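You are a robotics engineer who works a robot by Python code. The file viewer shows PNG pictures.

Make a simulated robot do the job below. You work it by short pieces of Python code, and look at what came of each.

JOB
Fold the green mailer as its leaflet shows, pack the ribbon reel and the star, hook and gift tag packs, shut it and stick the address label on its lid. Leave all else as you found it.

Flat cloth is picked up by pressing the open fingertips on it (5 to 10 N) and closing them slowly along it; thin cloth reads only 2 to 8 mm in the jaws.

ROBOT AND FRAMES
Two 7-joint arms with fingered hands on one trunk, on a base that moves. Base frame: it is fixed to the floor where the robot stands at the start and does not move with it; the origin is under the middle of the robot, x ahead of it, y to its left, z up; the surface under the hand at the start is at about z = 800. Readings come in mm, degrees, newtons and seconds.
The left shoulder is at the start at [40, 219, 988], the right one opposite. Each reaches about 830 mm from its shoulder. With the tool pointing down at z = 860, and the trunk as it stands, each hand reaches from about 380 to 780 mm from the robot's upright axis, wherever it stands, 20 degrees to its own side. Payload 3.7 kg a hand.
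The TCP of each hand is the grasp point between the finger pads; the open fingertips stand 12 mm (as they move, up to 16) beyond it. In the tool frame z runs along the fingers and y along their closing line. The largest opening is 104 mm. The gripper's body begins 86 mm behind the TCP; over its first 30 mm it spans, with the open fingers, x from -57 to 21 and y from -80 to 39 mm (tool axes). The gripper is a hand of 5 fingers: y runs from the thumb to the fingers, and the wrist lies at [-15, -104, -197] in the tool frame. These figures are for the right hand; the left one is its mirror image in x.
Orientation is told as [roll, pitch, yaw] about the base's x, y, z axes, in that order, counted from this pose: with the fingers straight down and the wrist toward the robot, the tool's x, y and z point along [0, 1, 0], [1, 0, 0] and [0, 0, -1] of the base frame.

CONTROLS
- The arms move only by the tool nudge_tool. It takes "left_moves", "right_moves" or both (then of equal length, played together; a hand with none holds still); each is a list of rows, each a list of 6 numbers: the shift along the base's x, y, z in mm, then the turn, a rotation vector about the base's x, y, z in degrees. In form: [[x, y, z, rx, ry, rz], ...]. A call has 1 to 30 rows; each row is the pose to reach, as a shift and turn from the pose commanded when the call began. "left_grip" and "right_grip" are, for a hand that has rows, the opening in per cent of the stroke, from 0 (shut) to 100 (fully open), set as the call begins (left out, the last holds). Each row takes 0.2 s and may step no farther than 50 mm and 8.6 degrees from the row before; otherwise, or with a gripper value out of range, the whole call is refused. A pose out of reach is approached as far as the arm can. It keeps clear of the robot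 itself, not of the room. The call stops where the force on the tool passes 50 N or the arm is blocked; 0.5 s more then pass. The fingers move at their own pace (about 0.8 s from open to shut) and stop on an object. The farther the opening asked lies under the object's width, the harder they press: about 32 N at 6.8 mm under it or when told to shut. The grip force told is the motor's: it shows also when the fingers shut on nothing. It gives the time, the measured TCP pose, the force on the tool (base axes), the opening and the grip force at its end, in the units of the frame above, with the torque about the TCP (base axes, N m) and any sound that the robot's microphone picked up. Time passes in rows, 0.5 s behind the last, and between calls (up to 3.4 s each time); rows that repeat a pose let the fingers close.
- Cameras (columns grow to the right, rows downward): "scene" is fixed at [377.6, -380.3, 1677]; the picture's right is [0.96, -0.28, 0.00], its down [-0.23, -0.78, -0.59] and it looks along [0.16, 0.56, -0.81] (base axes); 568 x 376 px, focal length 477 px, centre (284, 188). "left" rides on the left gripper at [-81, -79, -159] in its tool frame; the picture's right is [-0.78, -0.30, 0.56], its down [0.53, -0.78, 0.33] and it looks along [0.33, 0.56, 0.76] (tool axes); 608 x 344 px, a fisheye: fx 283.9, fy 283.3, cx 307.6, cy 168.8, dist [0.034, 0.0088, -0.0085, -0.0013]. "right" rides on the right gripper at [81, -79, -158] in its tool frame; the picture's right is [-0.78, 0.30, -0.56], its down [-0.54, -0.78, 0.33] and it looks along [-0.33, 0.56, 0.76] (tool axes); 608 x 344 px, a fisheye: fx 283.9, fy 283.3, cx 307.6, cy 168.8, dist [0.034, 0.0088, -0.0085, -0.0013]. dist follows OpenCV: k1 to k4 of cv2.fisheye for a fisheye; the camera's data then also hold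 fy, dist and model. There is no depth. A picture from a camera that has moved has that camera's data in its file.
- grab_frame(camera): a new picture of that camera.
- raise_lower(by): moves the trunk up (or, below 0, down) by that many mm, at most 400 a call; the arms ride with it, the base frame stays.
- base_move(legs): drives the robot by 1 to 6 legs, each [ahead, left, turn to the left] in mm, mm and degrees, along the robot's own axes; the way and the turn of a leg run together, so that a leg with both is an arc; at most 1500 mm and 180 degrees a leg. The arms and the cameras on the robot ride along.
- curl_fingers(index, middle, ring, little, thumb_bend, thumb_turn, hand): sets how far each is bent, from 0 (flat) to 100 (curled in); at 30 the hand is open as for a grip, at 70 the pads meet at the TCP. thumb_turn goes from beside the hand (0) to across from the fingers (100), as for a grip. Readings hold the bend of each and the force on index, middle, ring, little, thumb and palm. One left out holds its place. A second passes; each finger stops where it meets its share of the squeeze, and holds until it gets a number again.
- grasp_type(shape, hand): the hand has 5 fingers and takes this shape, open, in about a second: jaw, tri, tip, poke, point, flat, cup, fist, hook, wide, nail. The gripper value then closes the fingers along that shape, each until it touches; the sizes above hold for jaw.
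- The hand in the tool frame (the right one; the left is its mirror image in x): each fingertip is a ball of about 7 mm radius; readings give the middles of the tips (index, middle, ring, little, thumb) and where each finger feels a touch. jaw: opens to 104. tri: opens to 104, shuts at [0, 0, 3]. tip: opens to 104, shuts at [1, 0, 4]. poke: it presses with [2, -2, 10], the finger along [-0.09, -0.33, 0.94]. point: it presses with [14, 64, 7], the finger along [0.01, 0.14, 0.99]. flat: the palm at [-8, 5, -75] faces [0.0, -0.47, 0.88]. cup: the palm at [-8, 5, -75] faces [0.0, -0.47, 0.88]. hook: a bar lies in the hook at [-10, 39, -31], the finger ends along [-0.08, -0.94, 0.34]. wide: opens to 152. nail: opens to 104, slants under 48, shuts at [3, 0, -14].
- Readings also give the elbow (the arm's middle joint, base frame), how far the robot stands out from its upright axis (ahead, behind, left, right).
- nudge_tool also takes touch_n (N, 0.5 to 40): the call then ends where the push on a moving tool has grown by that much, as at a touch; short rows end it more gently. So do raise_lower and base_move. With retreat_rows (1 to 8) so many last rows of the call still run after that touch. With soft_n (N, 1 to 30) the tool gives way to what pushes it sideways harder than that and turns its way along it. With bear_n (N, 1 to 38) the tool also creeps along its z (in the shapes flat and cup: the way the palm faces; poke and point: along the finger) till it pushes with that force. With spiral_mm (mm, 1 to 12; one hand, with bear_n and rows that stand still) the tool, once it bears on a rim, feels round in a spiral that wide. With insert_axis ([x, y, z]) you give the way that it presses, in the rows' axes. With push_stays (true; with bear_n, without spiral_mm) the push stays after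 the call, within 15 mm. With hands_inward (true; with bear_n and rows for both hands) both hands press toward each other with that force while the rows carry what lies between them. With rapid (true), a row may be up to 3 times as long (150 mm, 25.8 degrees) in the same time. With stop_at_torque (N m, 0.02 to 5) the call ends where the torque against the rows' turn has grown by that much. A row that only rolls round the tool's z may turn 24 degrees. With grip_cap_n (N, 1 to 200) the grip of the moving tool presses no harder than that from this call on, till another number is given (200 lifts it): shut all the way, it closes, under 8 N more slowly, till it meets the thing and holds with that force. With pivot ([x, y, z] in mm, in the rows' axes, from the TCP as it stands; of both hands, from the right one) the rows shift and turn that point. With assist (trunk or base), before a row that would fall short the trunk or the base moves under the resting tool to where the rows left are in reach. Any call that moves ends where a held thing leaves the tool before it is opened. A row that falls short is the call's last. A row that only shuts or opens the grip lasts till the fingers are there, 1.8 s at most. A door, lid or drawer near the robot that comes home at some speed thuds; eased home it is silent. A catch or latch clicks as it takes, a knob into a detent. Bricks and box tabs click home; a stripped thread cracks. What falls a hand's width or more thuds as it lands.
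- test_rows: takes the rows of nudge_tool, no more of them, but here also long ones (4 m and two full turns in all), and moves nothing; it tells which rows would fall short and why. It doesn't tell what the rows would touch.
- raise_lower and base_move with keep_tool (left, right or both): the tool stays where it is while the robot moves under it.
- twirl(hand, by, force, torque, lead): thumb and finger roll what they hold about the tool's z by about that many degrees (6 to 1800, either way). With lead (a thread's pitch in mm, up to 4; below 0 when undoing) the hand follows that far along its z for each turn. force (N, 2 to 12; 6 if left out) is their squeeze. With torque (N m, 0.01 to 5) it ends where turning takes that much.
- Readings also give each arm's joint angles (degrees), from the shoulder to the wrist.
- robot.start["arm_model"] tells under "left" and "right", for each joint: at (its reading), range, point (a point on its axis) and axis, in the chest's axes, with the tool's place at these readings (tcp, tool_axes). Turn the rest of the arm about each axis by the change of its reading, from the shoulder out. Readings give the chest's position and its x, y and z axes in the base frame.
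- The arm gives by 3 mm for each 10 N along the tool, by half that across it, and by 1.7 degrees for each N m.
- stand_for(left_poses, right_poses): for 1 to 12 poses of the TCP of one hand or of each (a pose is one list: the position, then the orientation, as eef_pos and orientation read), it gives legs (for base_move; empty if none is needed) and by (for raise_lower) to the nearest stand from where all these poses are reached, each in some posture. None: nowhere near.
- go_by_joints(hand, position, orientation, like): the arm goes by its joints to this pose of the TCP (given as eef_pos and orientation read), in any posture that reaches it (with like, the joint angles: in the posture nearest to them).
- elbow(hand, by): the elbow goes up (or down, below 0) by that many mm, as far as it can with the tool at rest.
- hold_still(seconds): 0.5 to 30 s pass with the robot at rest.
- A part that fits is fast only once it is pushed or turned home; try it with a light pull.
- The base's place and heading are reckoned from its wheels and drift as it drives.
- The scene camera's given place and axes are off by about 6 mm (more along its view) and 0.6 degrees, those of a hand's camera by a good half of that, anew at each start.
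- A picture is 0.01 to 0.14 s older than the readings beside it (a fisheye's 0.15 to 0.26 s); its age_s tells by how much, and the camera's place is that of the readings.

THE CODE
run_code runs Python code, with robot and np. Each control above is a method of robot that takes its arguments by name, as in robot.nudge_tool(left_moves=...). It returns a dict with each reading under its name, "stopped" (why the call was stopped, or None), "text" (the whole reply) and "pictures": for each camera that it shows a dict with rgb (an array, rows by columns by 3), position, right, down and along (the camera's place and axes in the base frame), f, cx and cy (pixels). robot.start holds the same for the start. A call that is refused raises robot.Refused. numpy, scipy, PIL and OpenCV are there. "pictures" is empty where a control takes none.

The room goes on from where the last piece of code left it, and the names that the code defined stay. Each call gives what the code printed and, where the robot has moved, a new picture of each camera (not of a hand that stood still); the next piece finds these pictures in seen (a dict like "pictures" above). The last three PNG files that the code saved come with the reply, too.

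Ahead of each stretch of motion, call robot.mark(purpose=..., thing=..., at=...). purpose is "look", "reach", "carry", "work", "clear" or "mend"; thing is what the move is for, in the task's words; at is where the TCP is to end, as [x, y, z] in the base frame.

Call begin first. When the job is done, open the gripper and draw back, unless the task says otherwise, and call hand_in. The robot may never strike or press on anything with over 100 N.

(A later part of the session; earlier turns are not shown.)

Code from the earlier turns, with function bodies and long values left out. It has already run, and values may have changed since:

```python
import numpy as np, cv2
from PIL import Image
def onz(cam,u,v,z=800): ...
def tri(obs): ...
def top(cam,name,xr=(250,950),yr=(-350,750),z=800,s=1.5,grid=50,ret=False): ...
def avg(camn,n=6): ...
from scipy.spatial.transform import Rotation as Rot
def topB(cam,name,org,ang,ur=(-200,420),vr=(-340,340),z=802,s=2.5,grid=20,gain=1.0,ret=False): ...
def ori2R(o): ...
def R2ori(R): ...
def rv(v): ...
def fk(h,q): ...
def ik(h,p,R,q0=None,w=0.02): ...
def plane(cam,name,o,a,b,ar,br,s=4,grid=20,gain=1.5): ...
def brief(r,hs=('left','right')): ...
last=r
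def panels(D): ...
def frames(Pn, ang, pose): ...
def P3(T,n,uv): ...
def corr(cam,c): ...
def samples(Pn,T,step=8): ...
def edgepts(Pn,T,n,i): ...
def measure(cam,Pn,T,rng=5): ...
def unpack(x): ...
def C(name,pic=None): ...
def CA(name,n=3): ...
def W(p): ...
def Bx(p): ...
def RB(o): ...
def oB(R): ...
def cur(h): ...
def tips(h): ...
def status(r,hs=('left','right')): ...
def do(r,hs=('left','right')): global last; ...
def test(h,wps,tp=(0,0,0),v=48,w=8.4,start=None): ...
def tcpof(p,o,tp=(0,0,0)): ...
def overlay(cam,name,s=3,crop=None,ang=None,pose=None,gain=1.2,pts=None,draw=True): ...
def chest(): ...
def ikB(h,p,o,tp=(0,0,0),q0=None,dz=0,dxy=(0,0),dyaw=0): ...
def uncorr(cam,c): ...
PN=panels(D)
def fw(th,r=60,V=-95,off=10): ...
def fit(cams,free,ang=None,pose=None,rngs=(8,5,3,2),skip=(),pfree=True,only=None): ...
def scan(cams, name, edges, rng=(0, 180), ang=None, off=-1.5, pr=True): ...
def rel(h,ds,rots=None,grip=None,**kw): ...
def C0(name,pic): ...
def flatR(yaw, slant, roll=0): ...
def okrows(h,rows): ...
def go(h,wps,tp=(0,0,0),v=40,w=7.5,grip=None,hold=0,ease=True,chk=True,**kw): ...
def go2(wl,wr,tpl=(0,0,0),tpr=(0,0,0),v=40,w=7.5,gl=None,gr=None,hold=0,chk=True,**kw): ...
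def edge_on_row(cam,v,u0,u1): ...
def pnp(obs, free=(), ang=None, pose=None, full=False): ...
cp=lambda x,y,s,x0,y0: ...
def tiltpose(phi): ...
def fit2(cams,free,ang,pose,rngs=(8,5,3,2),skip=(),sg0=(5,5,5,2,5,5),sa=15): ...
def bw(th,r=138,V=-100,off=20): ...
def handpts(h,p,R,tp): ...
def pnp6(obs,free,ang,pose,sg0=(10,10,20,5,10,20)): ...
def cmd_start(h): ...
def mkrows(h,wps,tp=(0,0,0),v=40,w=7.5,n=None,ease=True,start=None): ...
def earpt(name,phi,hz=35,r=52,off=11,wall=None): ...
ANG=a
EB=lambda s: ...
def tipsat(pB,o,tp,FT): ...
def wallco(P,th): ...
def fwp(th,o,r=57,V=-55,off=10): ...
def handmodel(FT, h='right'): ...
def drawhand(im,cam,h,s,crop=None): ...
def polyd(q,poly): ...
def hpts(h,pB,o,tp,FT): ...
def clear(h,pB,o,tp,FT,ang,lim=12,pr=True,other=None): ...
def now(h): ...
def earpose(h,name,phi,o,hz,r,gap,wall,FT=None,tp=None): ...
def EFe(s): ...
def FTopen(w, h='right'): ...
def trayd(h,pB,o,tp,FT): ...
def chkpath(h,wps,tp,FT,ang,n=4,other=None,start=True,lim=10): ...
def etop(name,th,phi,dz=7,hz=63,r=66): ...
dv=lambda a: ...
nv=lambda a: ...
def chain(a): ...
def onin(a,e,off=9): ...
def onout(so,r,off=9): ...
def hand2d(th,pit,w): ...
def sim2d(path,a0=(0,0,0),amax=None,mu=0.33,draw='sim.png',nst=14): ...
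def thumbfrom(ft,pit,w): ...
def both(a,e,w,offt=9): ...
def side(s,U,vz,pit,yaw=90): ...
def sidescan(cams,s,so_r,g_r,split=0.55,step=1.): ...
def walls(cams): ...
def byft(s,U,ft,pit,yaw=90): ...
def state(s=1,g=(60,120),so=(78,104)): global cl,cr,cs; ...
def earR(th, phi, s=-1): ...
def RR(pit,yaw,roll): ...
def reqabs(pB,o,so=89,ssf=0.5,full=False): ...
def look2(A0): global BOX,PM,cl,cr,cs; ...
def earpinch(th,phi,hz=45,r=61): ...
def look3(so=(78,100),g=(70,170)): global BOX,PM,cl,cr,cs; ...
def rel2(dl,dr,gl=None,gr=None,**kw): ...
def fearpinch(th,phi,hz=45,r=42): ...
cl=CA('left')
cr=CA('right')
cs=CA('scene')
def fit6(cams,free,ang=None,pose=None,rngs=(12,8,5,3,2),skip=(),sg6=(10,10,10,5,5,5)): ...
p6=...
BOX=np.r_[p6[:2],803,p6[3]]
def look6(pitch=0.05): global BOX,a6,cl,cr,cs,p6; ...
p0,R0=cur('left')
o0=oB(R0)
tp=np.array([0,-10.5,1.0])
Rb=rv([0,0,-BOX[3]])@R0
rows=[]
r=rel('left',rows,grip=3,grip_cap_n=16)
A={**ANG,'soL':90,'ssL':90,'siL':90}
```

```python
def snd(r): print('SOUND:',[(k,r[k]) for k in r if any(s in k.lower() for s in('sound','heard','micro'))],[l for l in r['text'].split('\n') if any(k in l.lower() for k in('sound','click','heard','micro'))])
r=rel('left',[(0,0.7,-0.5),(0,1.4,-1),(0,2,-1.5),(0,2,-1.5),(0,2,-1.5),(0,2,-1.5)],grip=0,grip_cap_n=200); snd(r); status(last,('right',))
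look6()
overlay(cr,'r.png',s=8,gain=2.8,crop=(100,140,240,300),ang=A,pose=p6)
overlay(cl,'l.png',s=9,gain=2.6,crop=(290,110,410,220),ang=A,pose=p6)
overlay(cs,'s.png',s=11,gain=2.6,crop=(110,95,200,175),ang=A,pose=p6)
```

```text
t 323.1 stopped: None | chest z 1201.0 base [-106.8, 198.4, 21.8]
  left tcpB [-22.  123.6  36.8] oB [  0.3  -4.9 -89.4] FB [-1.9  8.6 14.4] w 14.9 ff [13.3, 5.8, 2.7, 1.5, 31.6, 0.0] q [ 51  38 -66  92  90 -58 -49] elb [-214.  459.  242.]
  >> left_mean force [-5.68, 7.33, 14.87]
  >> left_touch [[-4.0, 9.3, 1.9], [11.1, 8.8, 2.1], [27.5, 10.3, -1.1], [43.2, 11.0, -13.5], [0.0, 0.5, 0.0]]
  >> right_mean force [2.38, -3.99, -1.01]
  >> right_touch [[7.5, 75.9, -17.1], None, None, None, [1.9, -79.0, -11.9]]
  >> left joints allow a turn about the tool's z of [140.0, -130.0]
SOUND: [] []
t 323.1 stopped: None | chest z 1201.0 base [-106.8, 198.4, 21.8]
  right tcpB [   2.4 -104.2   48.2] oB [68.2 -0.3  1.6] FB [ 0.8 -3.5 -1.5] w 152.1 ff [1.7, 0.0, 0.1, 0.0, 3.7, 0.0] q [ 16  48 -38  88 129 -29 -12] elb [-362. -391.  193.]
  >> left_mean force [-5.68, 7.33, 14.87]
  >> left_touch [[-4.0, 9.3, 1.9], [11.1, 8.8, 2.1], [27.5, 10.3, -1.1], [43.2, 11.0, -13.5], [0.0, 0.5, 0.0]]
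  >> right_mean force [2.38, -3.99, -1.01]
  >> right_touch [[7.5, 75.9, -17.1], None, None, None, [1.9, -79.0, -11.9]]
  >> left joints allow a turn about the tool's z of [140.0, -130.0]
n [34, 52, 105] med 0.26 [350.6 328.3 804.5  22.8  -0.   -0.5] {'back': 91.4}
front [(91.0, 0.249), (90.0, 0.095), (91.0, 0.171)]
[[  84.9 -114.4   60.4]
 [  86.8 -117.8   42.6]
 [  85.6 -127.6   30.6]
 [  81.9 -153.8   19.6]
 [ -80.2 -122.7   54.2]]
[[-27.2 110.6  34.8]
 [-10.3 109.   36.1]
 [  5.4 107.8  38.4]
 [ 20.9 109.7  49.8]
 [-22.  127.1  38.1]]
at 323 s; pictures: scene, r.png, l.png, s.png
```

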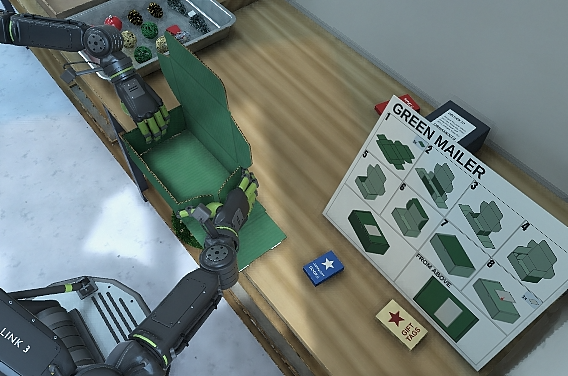

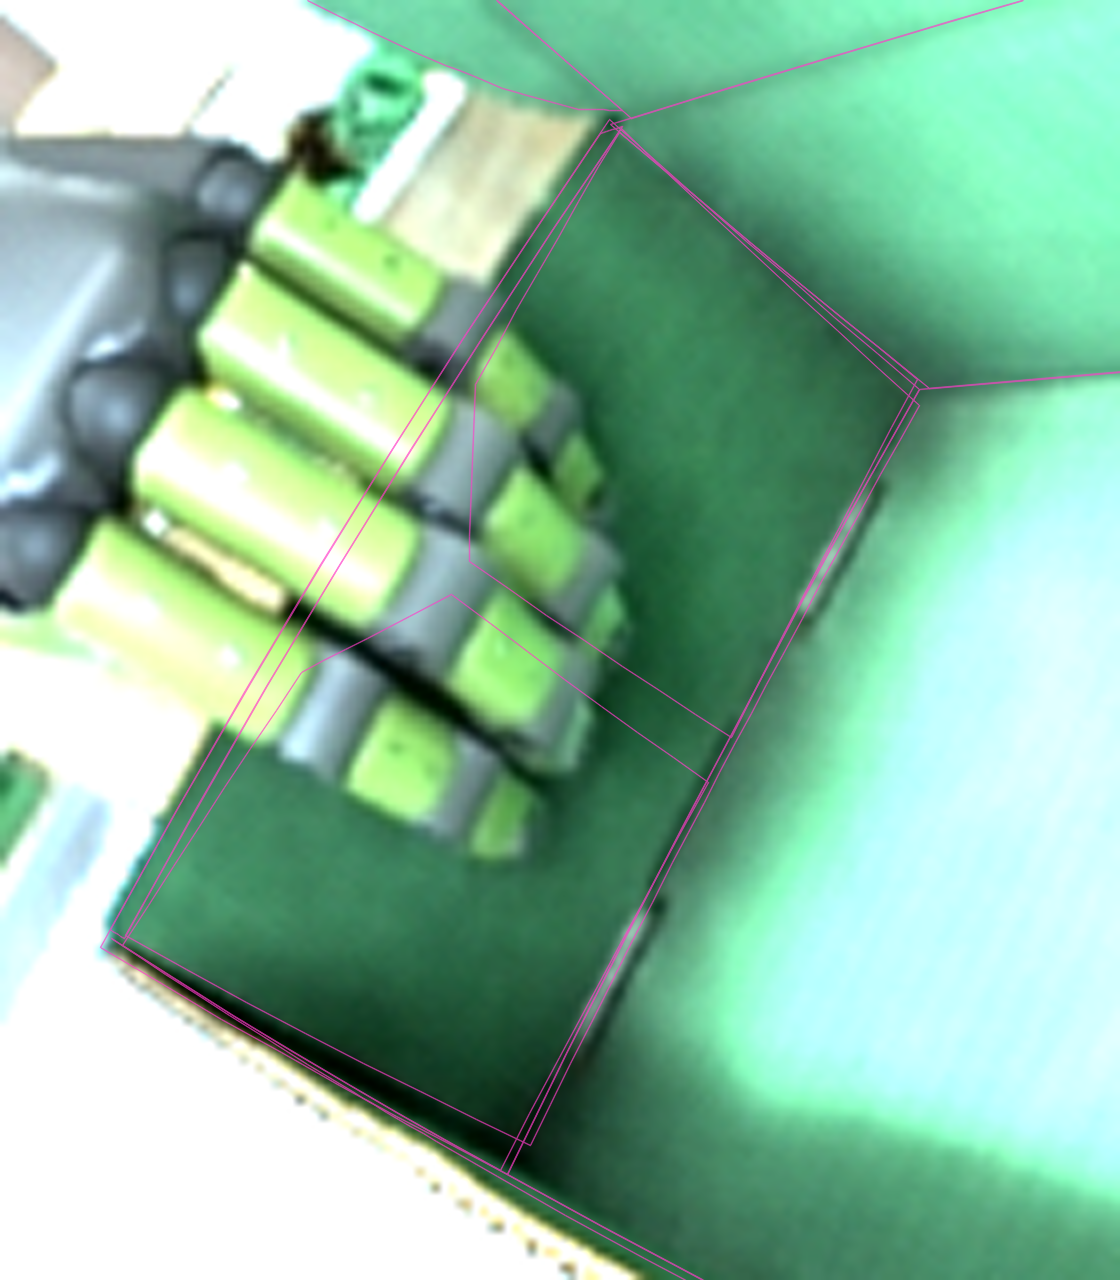

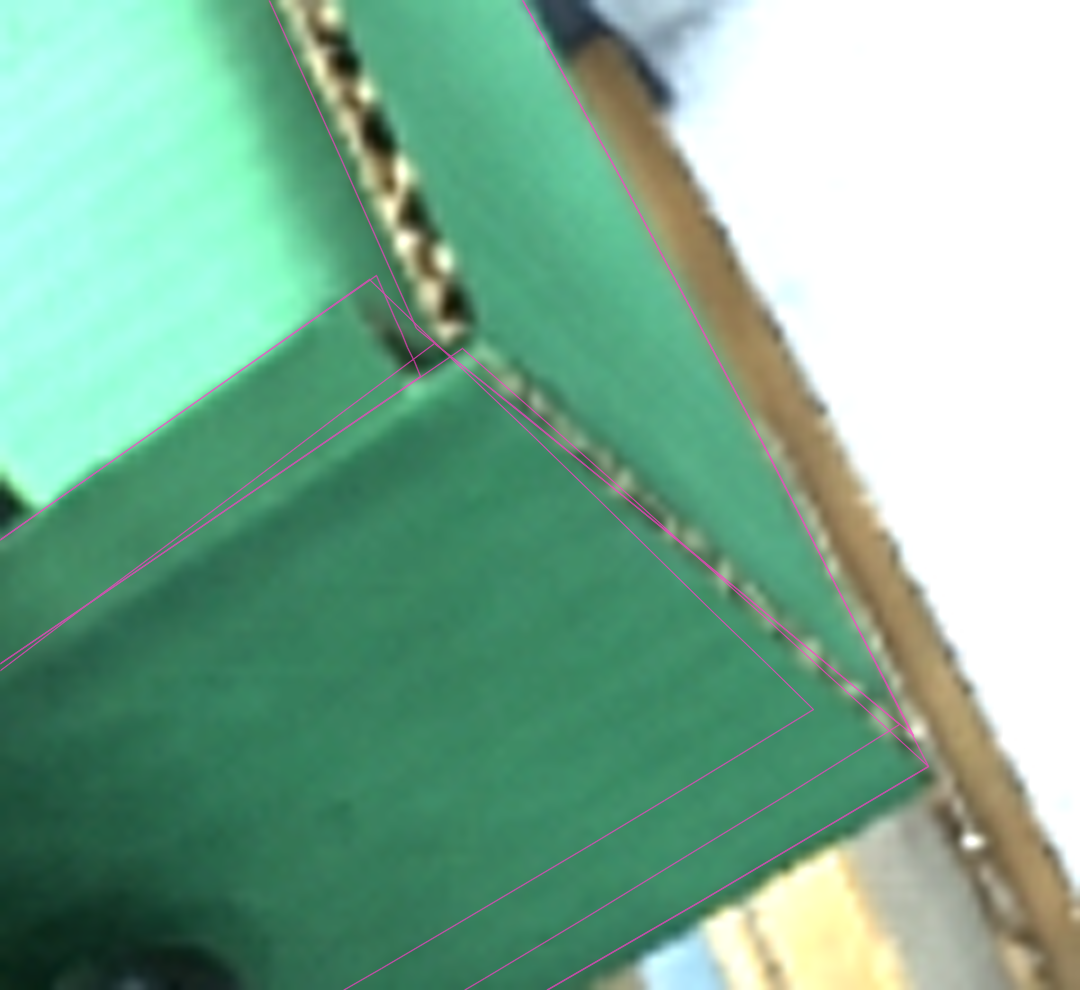

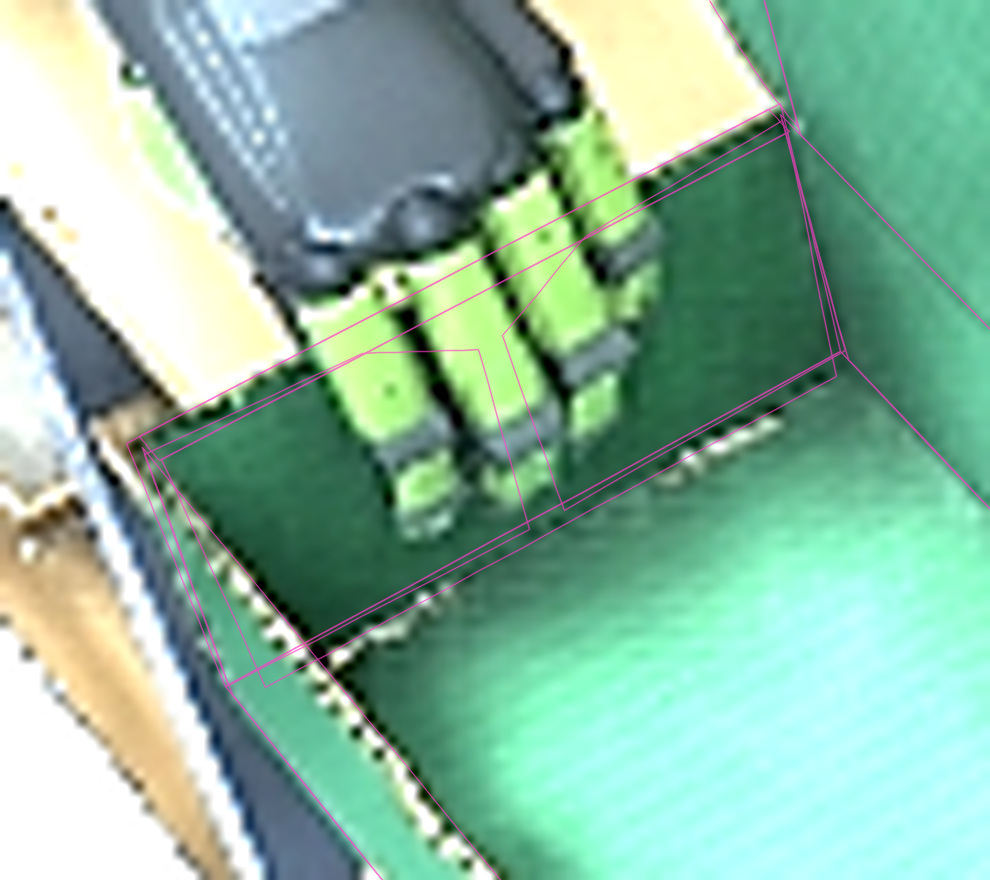

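```python
r=rel('left',[(0,0.7,-1.5),(0,1.4,-3),(0,2,-4.5),(0,2.5,-6),(0,2.5,-7.5),(0,2.5,-9),(0,2.5,-9)]); snd(r); status(last,('right',))
look6()
overlay(cr,'r.png',s=8,gain=2.8,crop=(100,140,240,300),ang=A,pose=p6)
overlay(cl,'l.png',s=9,gain=2.6,crop=(290,100,410,210),ang=A,pose=p6)
overlay(cs,'s.png',s=11,gain=2.6,crop=(110,95,200,175),ang=A,pose=p6)
```

```text
t 325.0 stopped: None | chest z 1201.9 base [-106.8, 198.4, 21.8]
  left tcpB [-22.5 124.2  35.1] oB [  0.8  -5.6 -89.4] FB [-2.4  7.2 27.9] w 15.4 ff [15.1, 6.5, 3.6, 2.1, 34.1, 0.0] q [ 51  38 -66  92  91 -58 -50] elb [-218.  456.  239.]
  >> left_touch [[-4.4, 9.0, 1.6], [9.8, 8.6, 2.5], [27.8, 10.0, -1.2], [43.0, 11.3, -13.4], [0.1, 0.1, -0.1]]
  >> right_touch [[6.7, 75.9, -17.0], None, None, None, [2.8, -79.8, -12.9]]
  >> left joints allow a turn about the tool's z of [140.0, -140.0]
SOUND: [] []
t 325.0 stopped: None | chest z 1201.9 base [-106.8, 198.4, 21.8]
  right tcpB [   3.3 -105.    48.6] oB [68.1 -0.3  1.4] FB [ 1.5 -3.2 -1.3] w 152.1 ff [1.8, 0.1, 0.0, 0.0, 2.5, 0.0] q [ 16  48 -38  88 129 -29 -12] elb [-362. -392.  193.]
  >> left_touch [[-4.4, 9.0, 1.6], [9.8, 8.6, 2.5], [27.8, 10.0, -1.2], [43.0, 11.3, -13.4], [0.1, 0.1, -0.1]]
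  >> right_touch [[6.7, 75.9, -17.0], None, None, None, [2.8, -79.8, -12.9]]
  >> left joints allow a turn about the tool's z of [140.0, -140.0]
n [36, 56, 105] med 0.18 [351.4 329.  803.3  22.6  -0.   -0.9] {'back': 91.6}
front [(91.5, 0.255), (90.5, 0.105), (90.5, 0.174)]
[[  85.8 -113.8   60.5]
 [  87.  -118.7   43. ]
 [  85.8 -128.5   31.1]
 [  82.1 -154.7   20.1]
 [ -80.1 -123.4   54.6]]
[[-29.4 111.1  33.2]
 [-13.9 110.2  34.6]
 [  3.2 108.4  37.1]
 [ 18.9 109.5  50.1]
 [-24.3 127.7  36.3]]
at 325 s; pictures: scene, r.png, l.png, s.png
```

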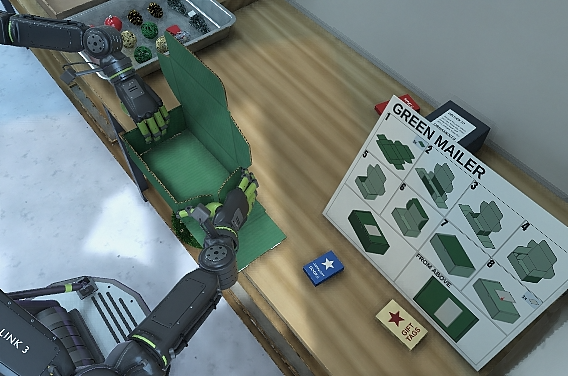

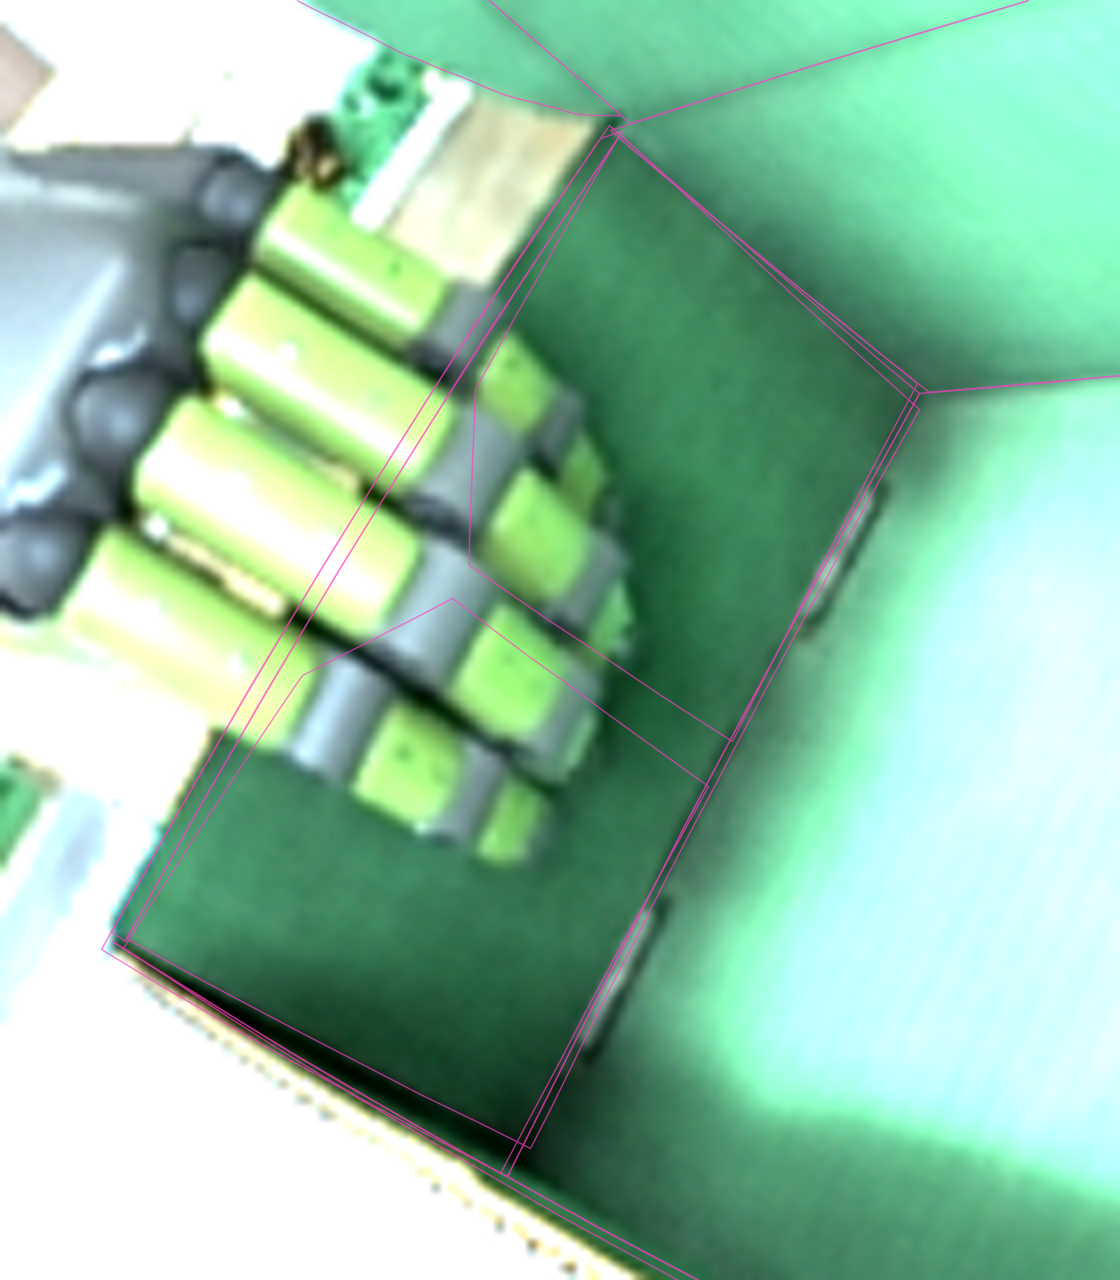

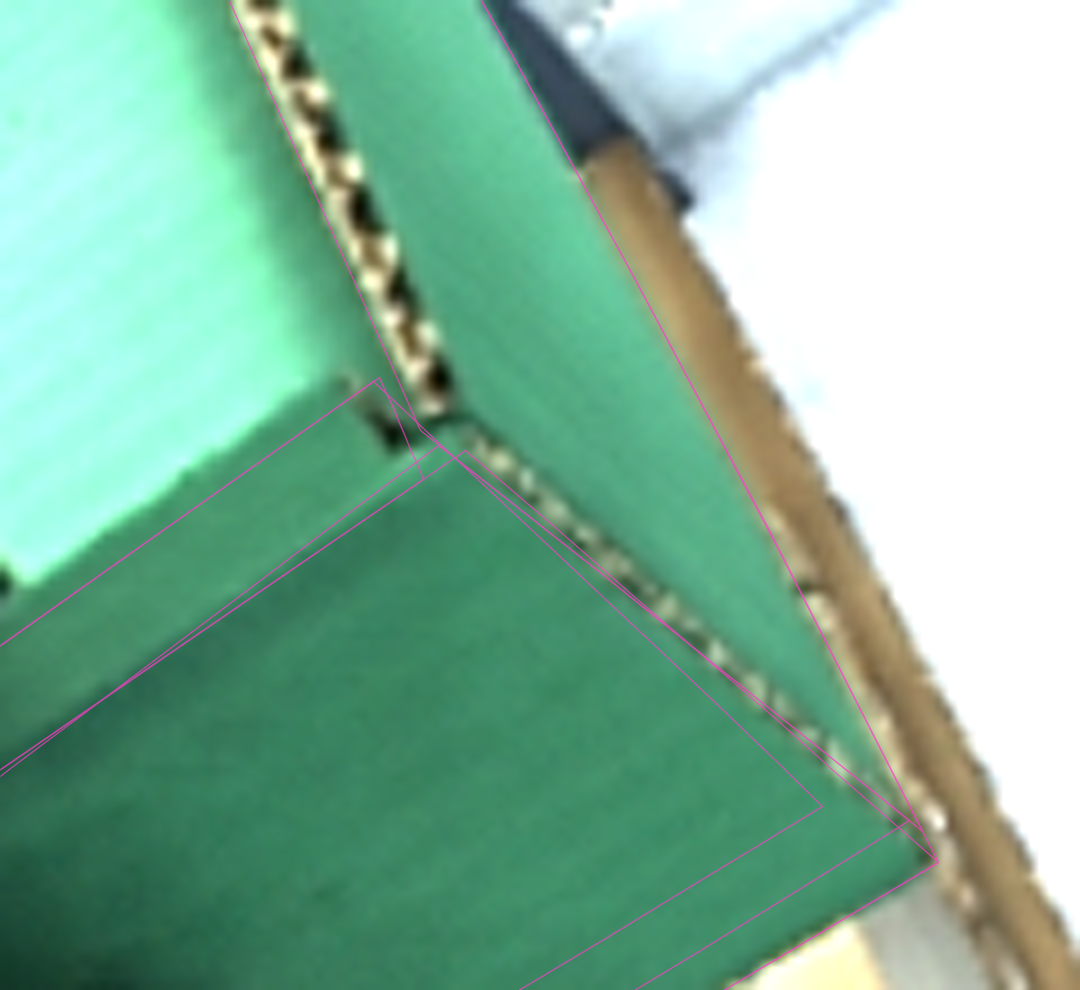

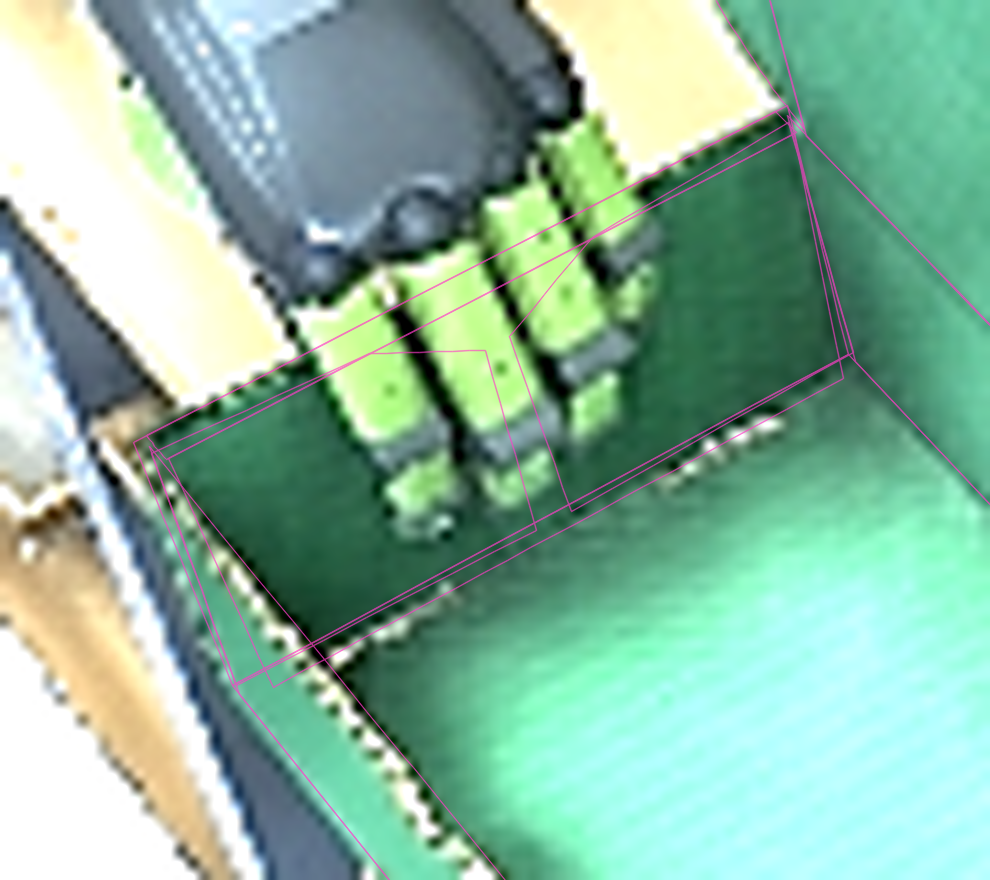

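```python
r=rel('left',[(0,-1.5,4),(0,-3,8),(0,-5,10),(0,-6,11),(0,-6,11),(0,-6,11)],grip=17); snd(r); status(last,('right',))
look6()
overlay(cr,'r.png',s=8,gain=2.8,crop=(100,140,240,300),ang=A,pose=p6)
overlay(cl,'l.png',s=9,gain=2.6,crop=(290,100,410,210),ang=A,pose=p6)
overlay(cs,'s.png',s=11,gain=2.6,crop=(110,95,200,175),ang=A,pose=p6)
```

```text
t 326.7 stopped: None | chest z 1201.1 base [-106.8, 198.4, 21.8]
  left tcpB [-24.9 119.2  29.7] oB [ -0.1  -4.7 -88.9] FB [ 0.3  3.2 -0.4] w 27.9 ff [1.1, 0.1, 0.2, 0.1, 4.0, 0.1] q [ 52  38 -68  92  90 -57 -49] elb [-214.  455.  240.]
  >> left_mean force [-0.62, 2.08, -0.25]
  >> left_touch [[-4.7, 13.3, 3.7], None, None, None, [0.3, -5.9, 0.1]]
  >> right_mean force [0.88, -2.09, -0.49]
  >> right_touch [[5.9, 76.4, -17.9], None, None, None, [1.5, -79.1, -12.9]]
  >> left joints allow a turn about the tool's z of [140.0, -130.0]
SOUND: [] []
t 326.7 stopped: None | chest z 1201.1 base [-106.8, 198.4, 21.8]
  right tcpB [   3.2 -103.5   47. ] oB [68.3  0.1  1.7] FB [-0.6 -2.9 -0.2] w 151.5 ff [0.8, 0.1, 0.0, 0.0, 2.4, 0.1] q [ 16  48 -38  88 129 -28 -12] elb [-363. -392.  194.]
  >> left_mean force [-0.62, 2.08, -0.25]
  >> left_touch [[-4.7, 13.3, 3.7], None, None, None, [0.3, -5.9, 0.1]]
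  >> right_mean force [0.88, -2.09, -0.49]
  >> right_touch [[5.9, 76.4, -17.9], None, None, None, [1.5, -79.1, -12.9]]
  >> left joints allow a turn about the tool's z of [140.0, -130.0]
n [31, 53, 103] med 0.28 [349.8 329.5 803.3  22.6  -0.   -0.2] {'back': 90.7}
front [(93.0, 0.26), (91.0, 0.102), (92.0, 0.185)]
[[  87.7 -112.8   56.9]
 [  88.7 -117.9   40.8]
 [  87.3 -127.7   28.8]
 [  83.6 -153.8   17.7]
 [ -78.6 -123.6   52.8]]
[[-27.8 100.3  28.5]
 [-13.6  98.3  29.5]
 [  4.4  99.8  31.3]
 [ 19.   98.9  42.8]
 [-23.8 130.3  28.1]]
at 327 s; pictures: scene, left, r.png, l.png, s.png
```

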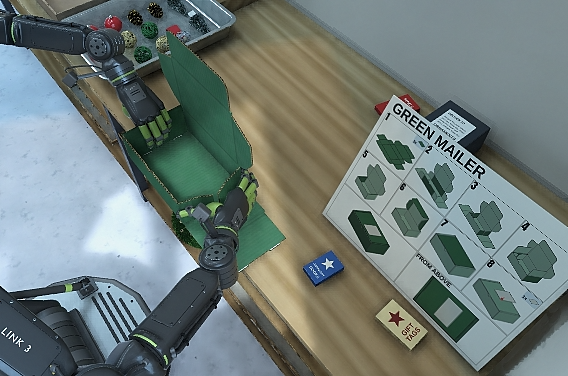

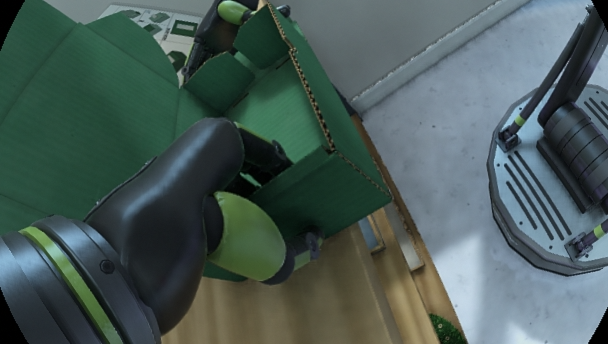

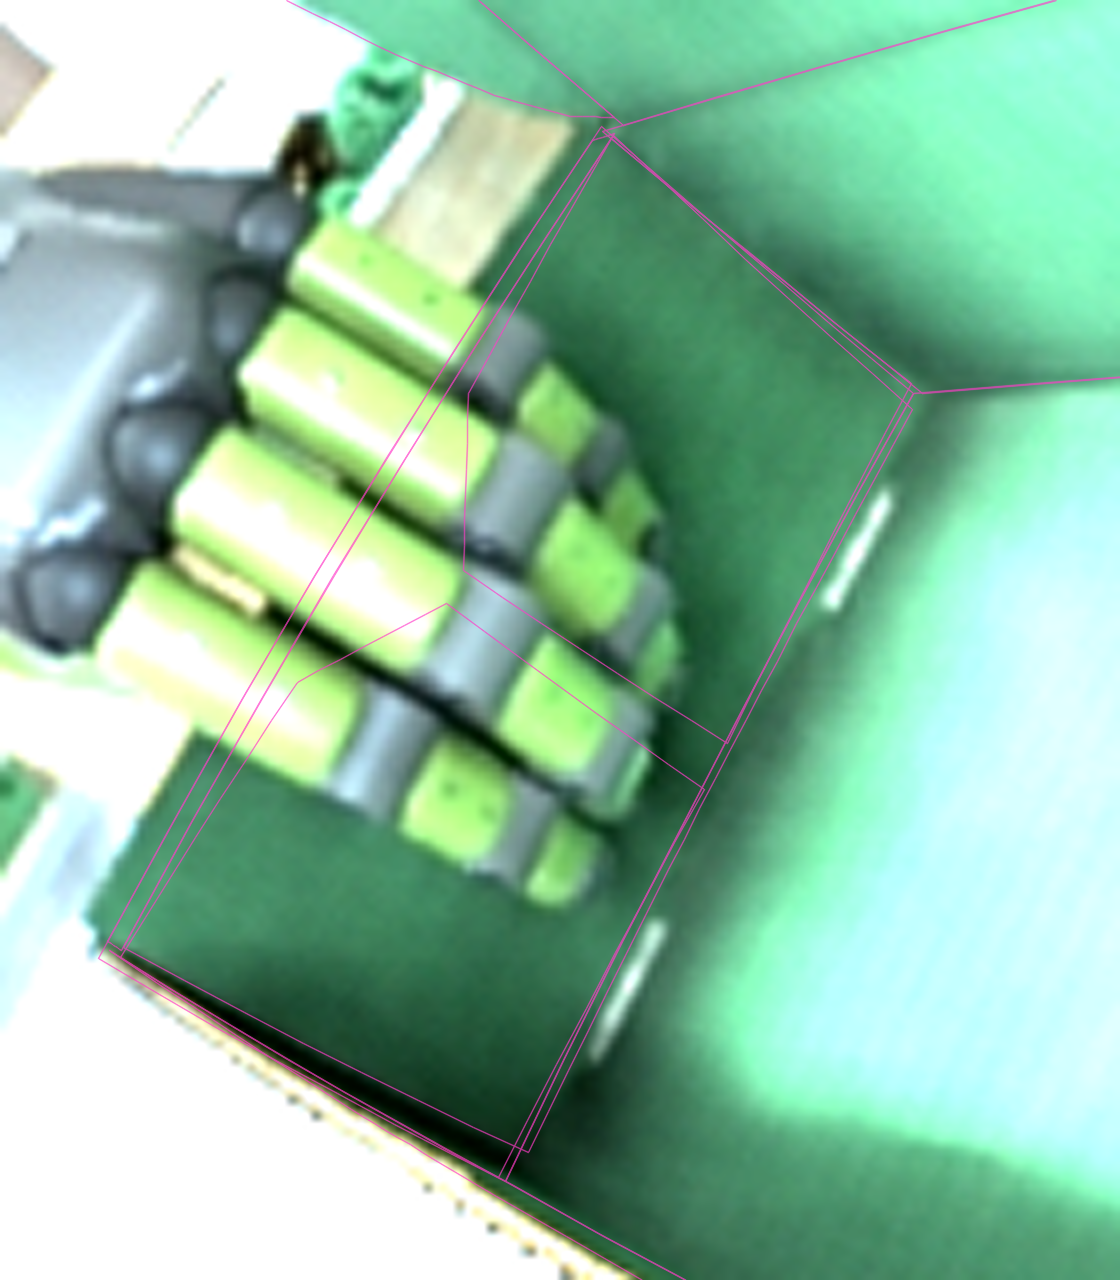

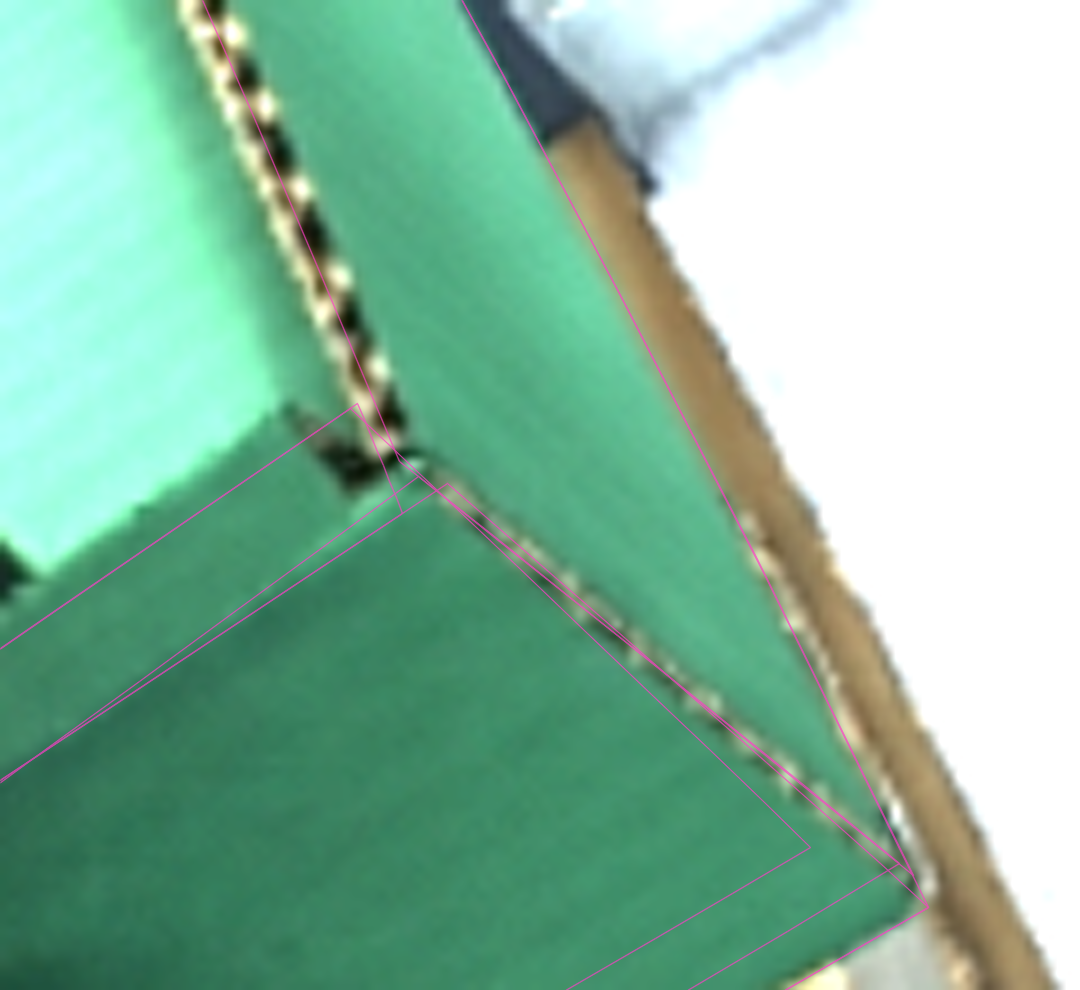

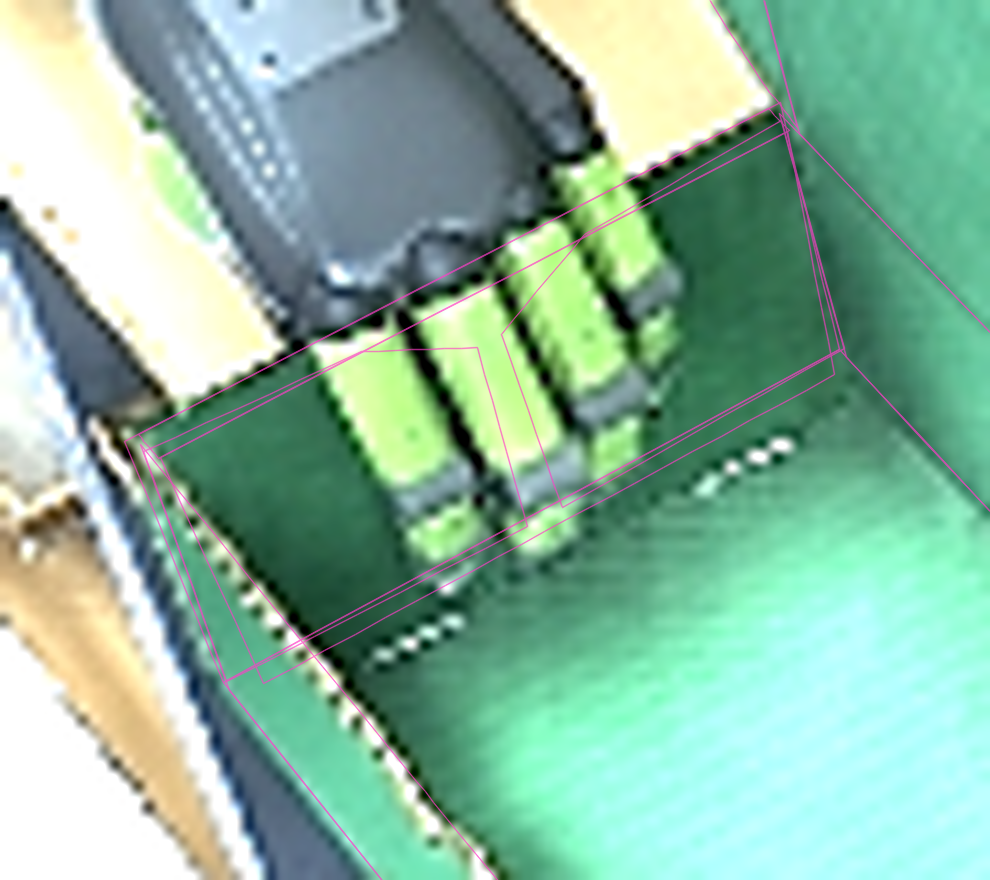

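```python
Rb6=frames(PN,{},p6)['base']
B6=lambda X:(np.array(X)-Rb6[1])@Rb6[0]
def T2(*obs):
    r=tri([(c,*cp(x,y,s,x0,y0)) for c,x,y,s,x0,y0 in obs]); return r
for nm,obs in {'ridge':[(cl,280,408,9,290,100),(cr,82,920,8,100,140)],'outer top':[(cl,412,458,9,290,100),(cr,95,950,8,100,140)],
  't1':[(cr,890,490,8,100,140),(cs,793,443,11,110,95)],'t2':[(cr,828,608,8,100,140),(cs,698,490,11,110,95)],'t3':[(cr,660,922,8,100,140),(cs,463,620,11,110,95)],'t4':[(cr,594,1060,8,100,140),(cs,372,658,11,110,95)]}.items():
    r=T2(*obs); print(nm,B6(r[0]).round(1),r[1:])
print(B6(cl['position']),B6(cr['position']),B6(cs['position']))
cl6=CA('left',10); cr6=CA('right',10)
overlay(cl6,'l.png',s=18,gain=2.6,crop=(300,125,365,185),draw=False)
overlay(cr6,'r.png',s=18,gain=2.6,crop=(95,225,160,285),draw=False)
overlay(cr6,'s.png',s=18,gain=2.6,crop=(150,135,215,195),draw=False)
```

```text
ridge [-73.4 115.4  83.3] ([np.float64(0.6119417045944731), np.float64(0.6119417045944564)],)
outer top [-76.9 119.1  78.1] ([np.float64(0.04495969227850421), np.float64(0.04495969227853907)],)
t1 [51.6 96.2  7.7] ([np.float64(0.34786497760294266), np.float64(0.3478649776029123)],)
t2 [28.8 98.6  6.2] ([np.float64(0.050419425219206206), np.float64(0.05041942521937937)],)
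t3 [-30.5  96.4   8.2] ([np.float64(0.3157233816780252), np.float64(0.3157233816780487)],)
t4 [-52.6  99.7   6.8] ([np.float64(1.5780623695678169), np.float64(1.5780623695680351)],)
[-109.2  206.4  181.8] [ -69.  -229.3  181.5] [-249.9 -672.6  872.2]
at 327 s; pictures: l.png, r.png, s.png
```

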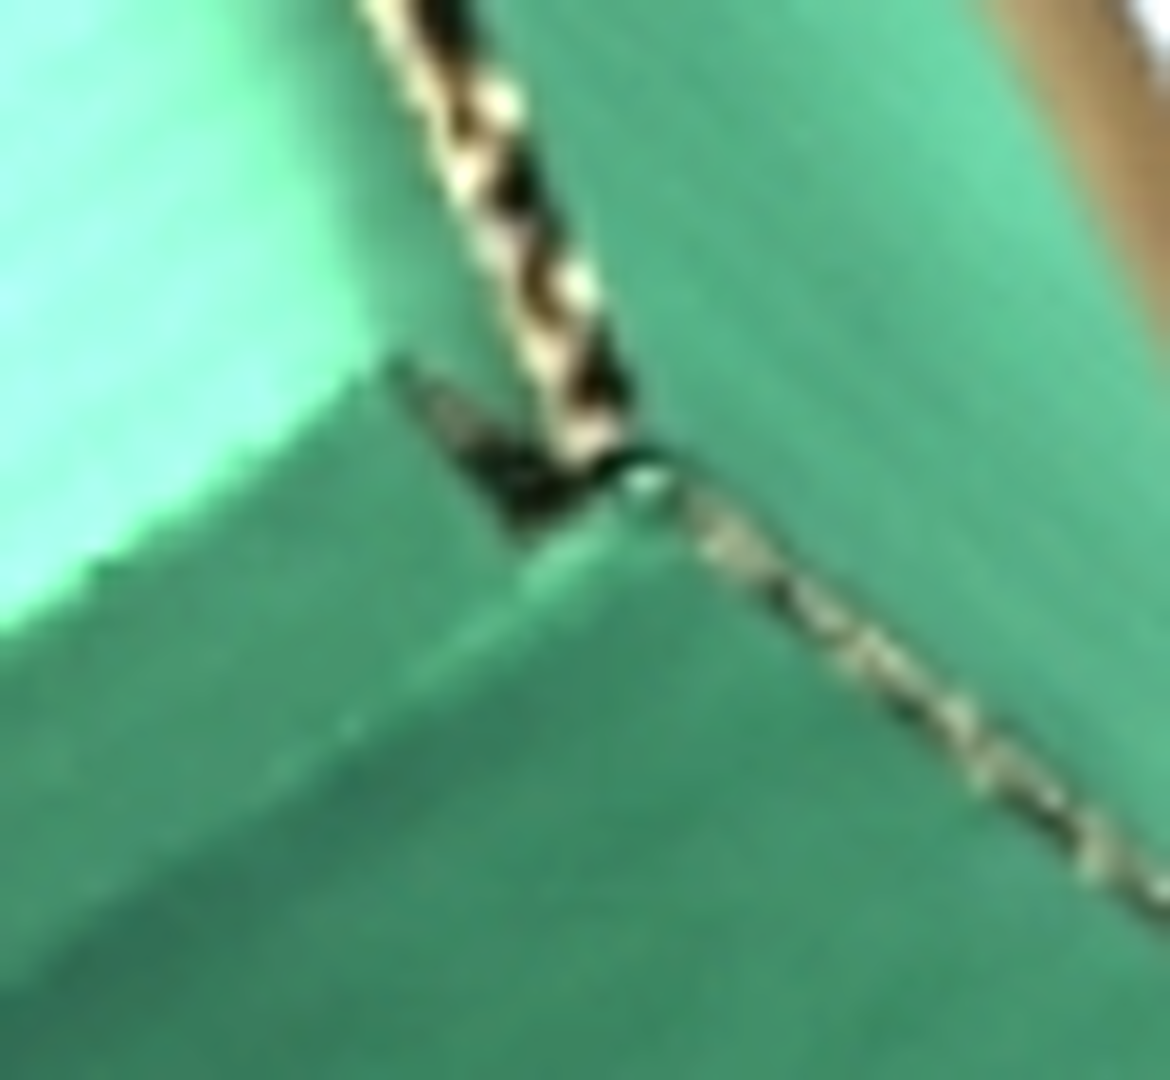

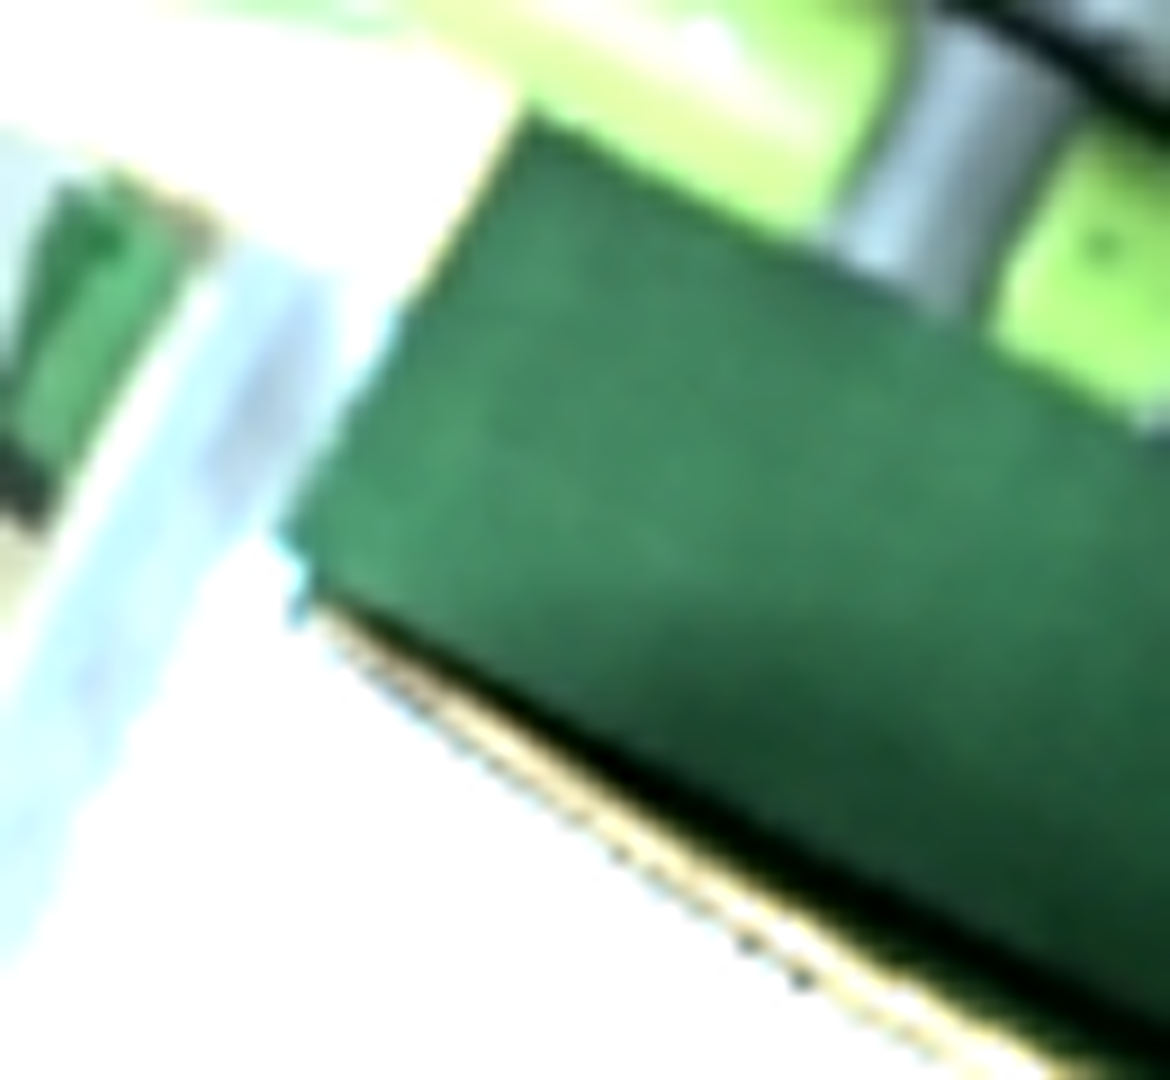

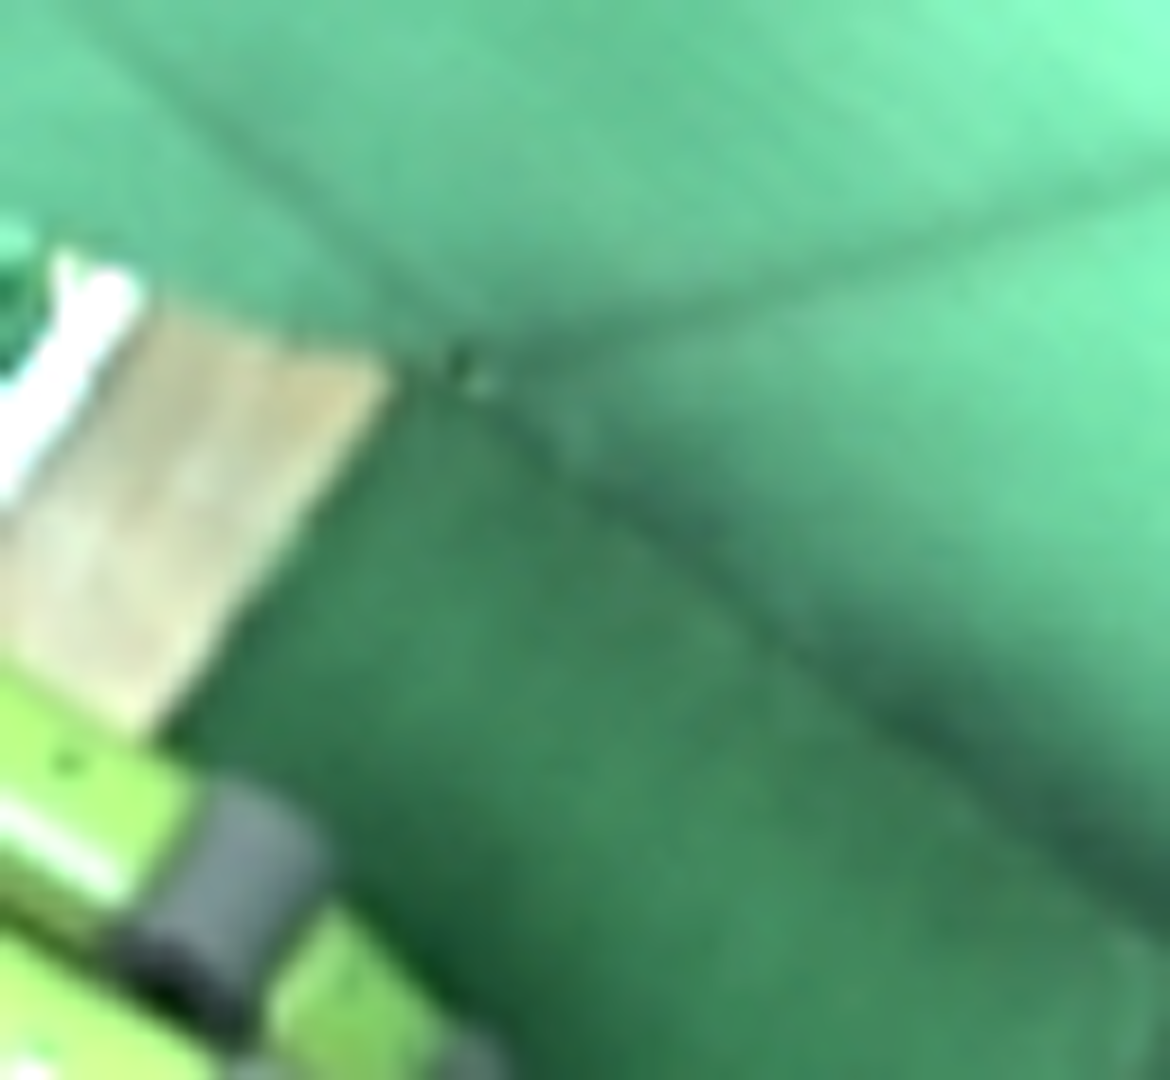

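```python
cs6=CA('scene',10)
Rm,tm=Rb6
imA=plane(cl6,None,tm,Rm[:,0],-Rm[:,1],(-90,90),(90,135),s=7,grid=10,gain=2.2)
imB=plane(cs6,None,tm,Rm[:,0],-Rm[:,1],(-90,90),(255,300),s=7,grid=10,gain=1.6)
imC=plane(cr6,None,tm,Rm[:,0],-Rm[:,1],(-90,90),(255,300),s=7,grid=10,gain=1.6)
Image.fromarray(np.vstack([imA,imB,imC])).save('l.png')
for nm,obs in {'front top L':[(cl6,585,450,18,300,125),(cr6,330,620,18,95,225)],'ridge':[(cl6,385,365,18,300,125),(cr6,275,535,18,95,225)],'outer top':[(cl6,650,478,18,300,125),(cr6,297,615,18,95,225)]}.items():
    r=T2(*obs); print(nm,B6(r[0]).round(1),r[1:])
overlay(cl6,'r.png',s=6,gain=2.2,crop=(170,0,400,230),ang={**ANG,'soL':90,'ssL':60,'siL':106,'front':92},pose=p6)
```

```text
front top L [-76.  116.7  77.2] ([np.float64(0.683563585133314), np.float64(0.6835635851332422)],)
ridge [-73.3 115.5  83.4] ([np.float64(0.37544826009206655), np.float64(0.37544826009203996)],)
outer top [-77.3 119.7  78.3] ([np.float64(0.2521742341184762), np.float64(0.25217423411855183)],)
at 327 s; pictures: l.png, r.png
```

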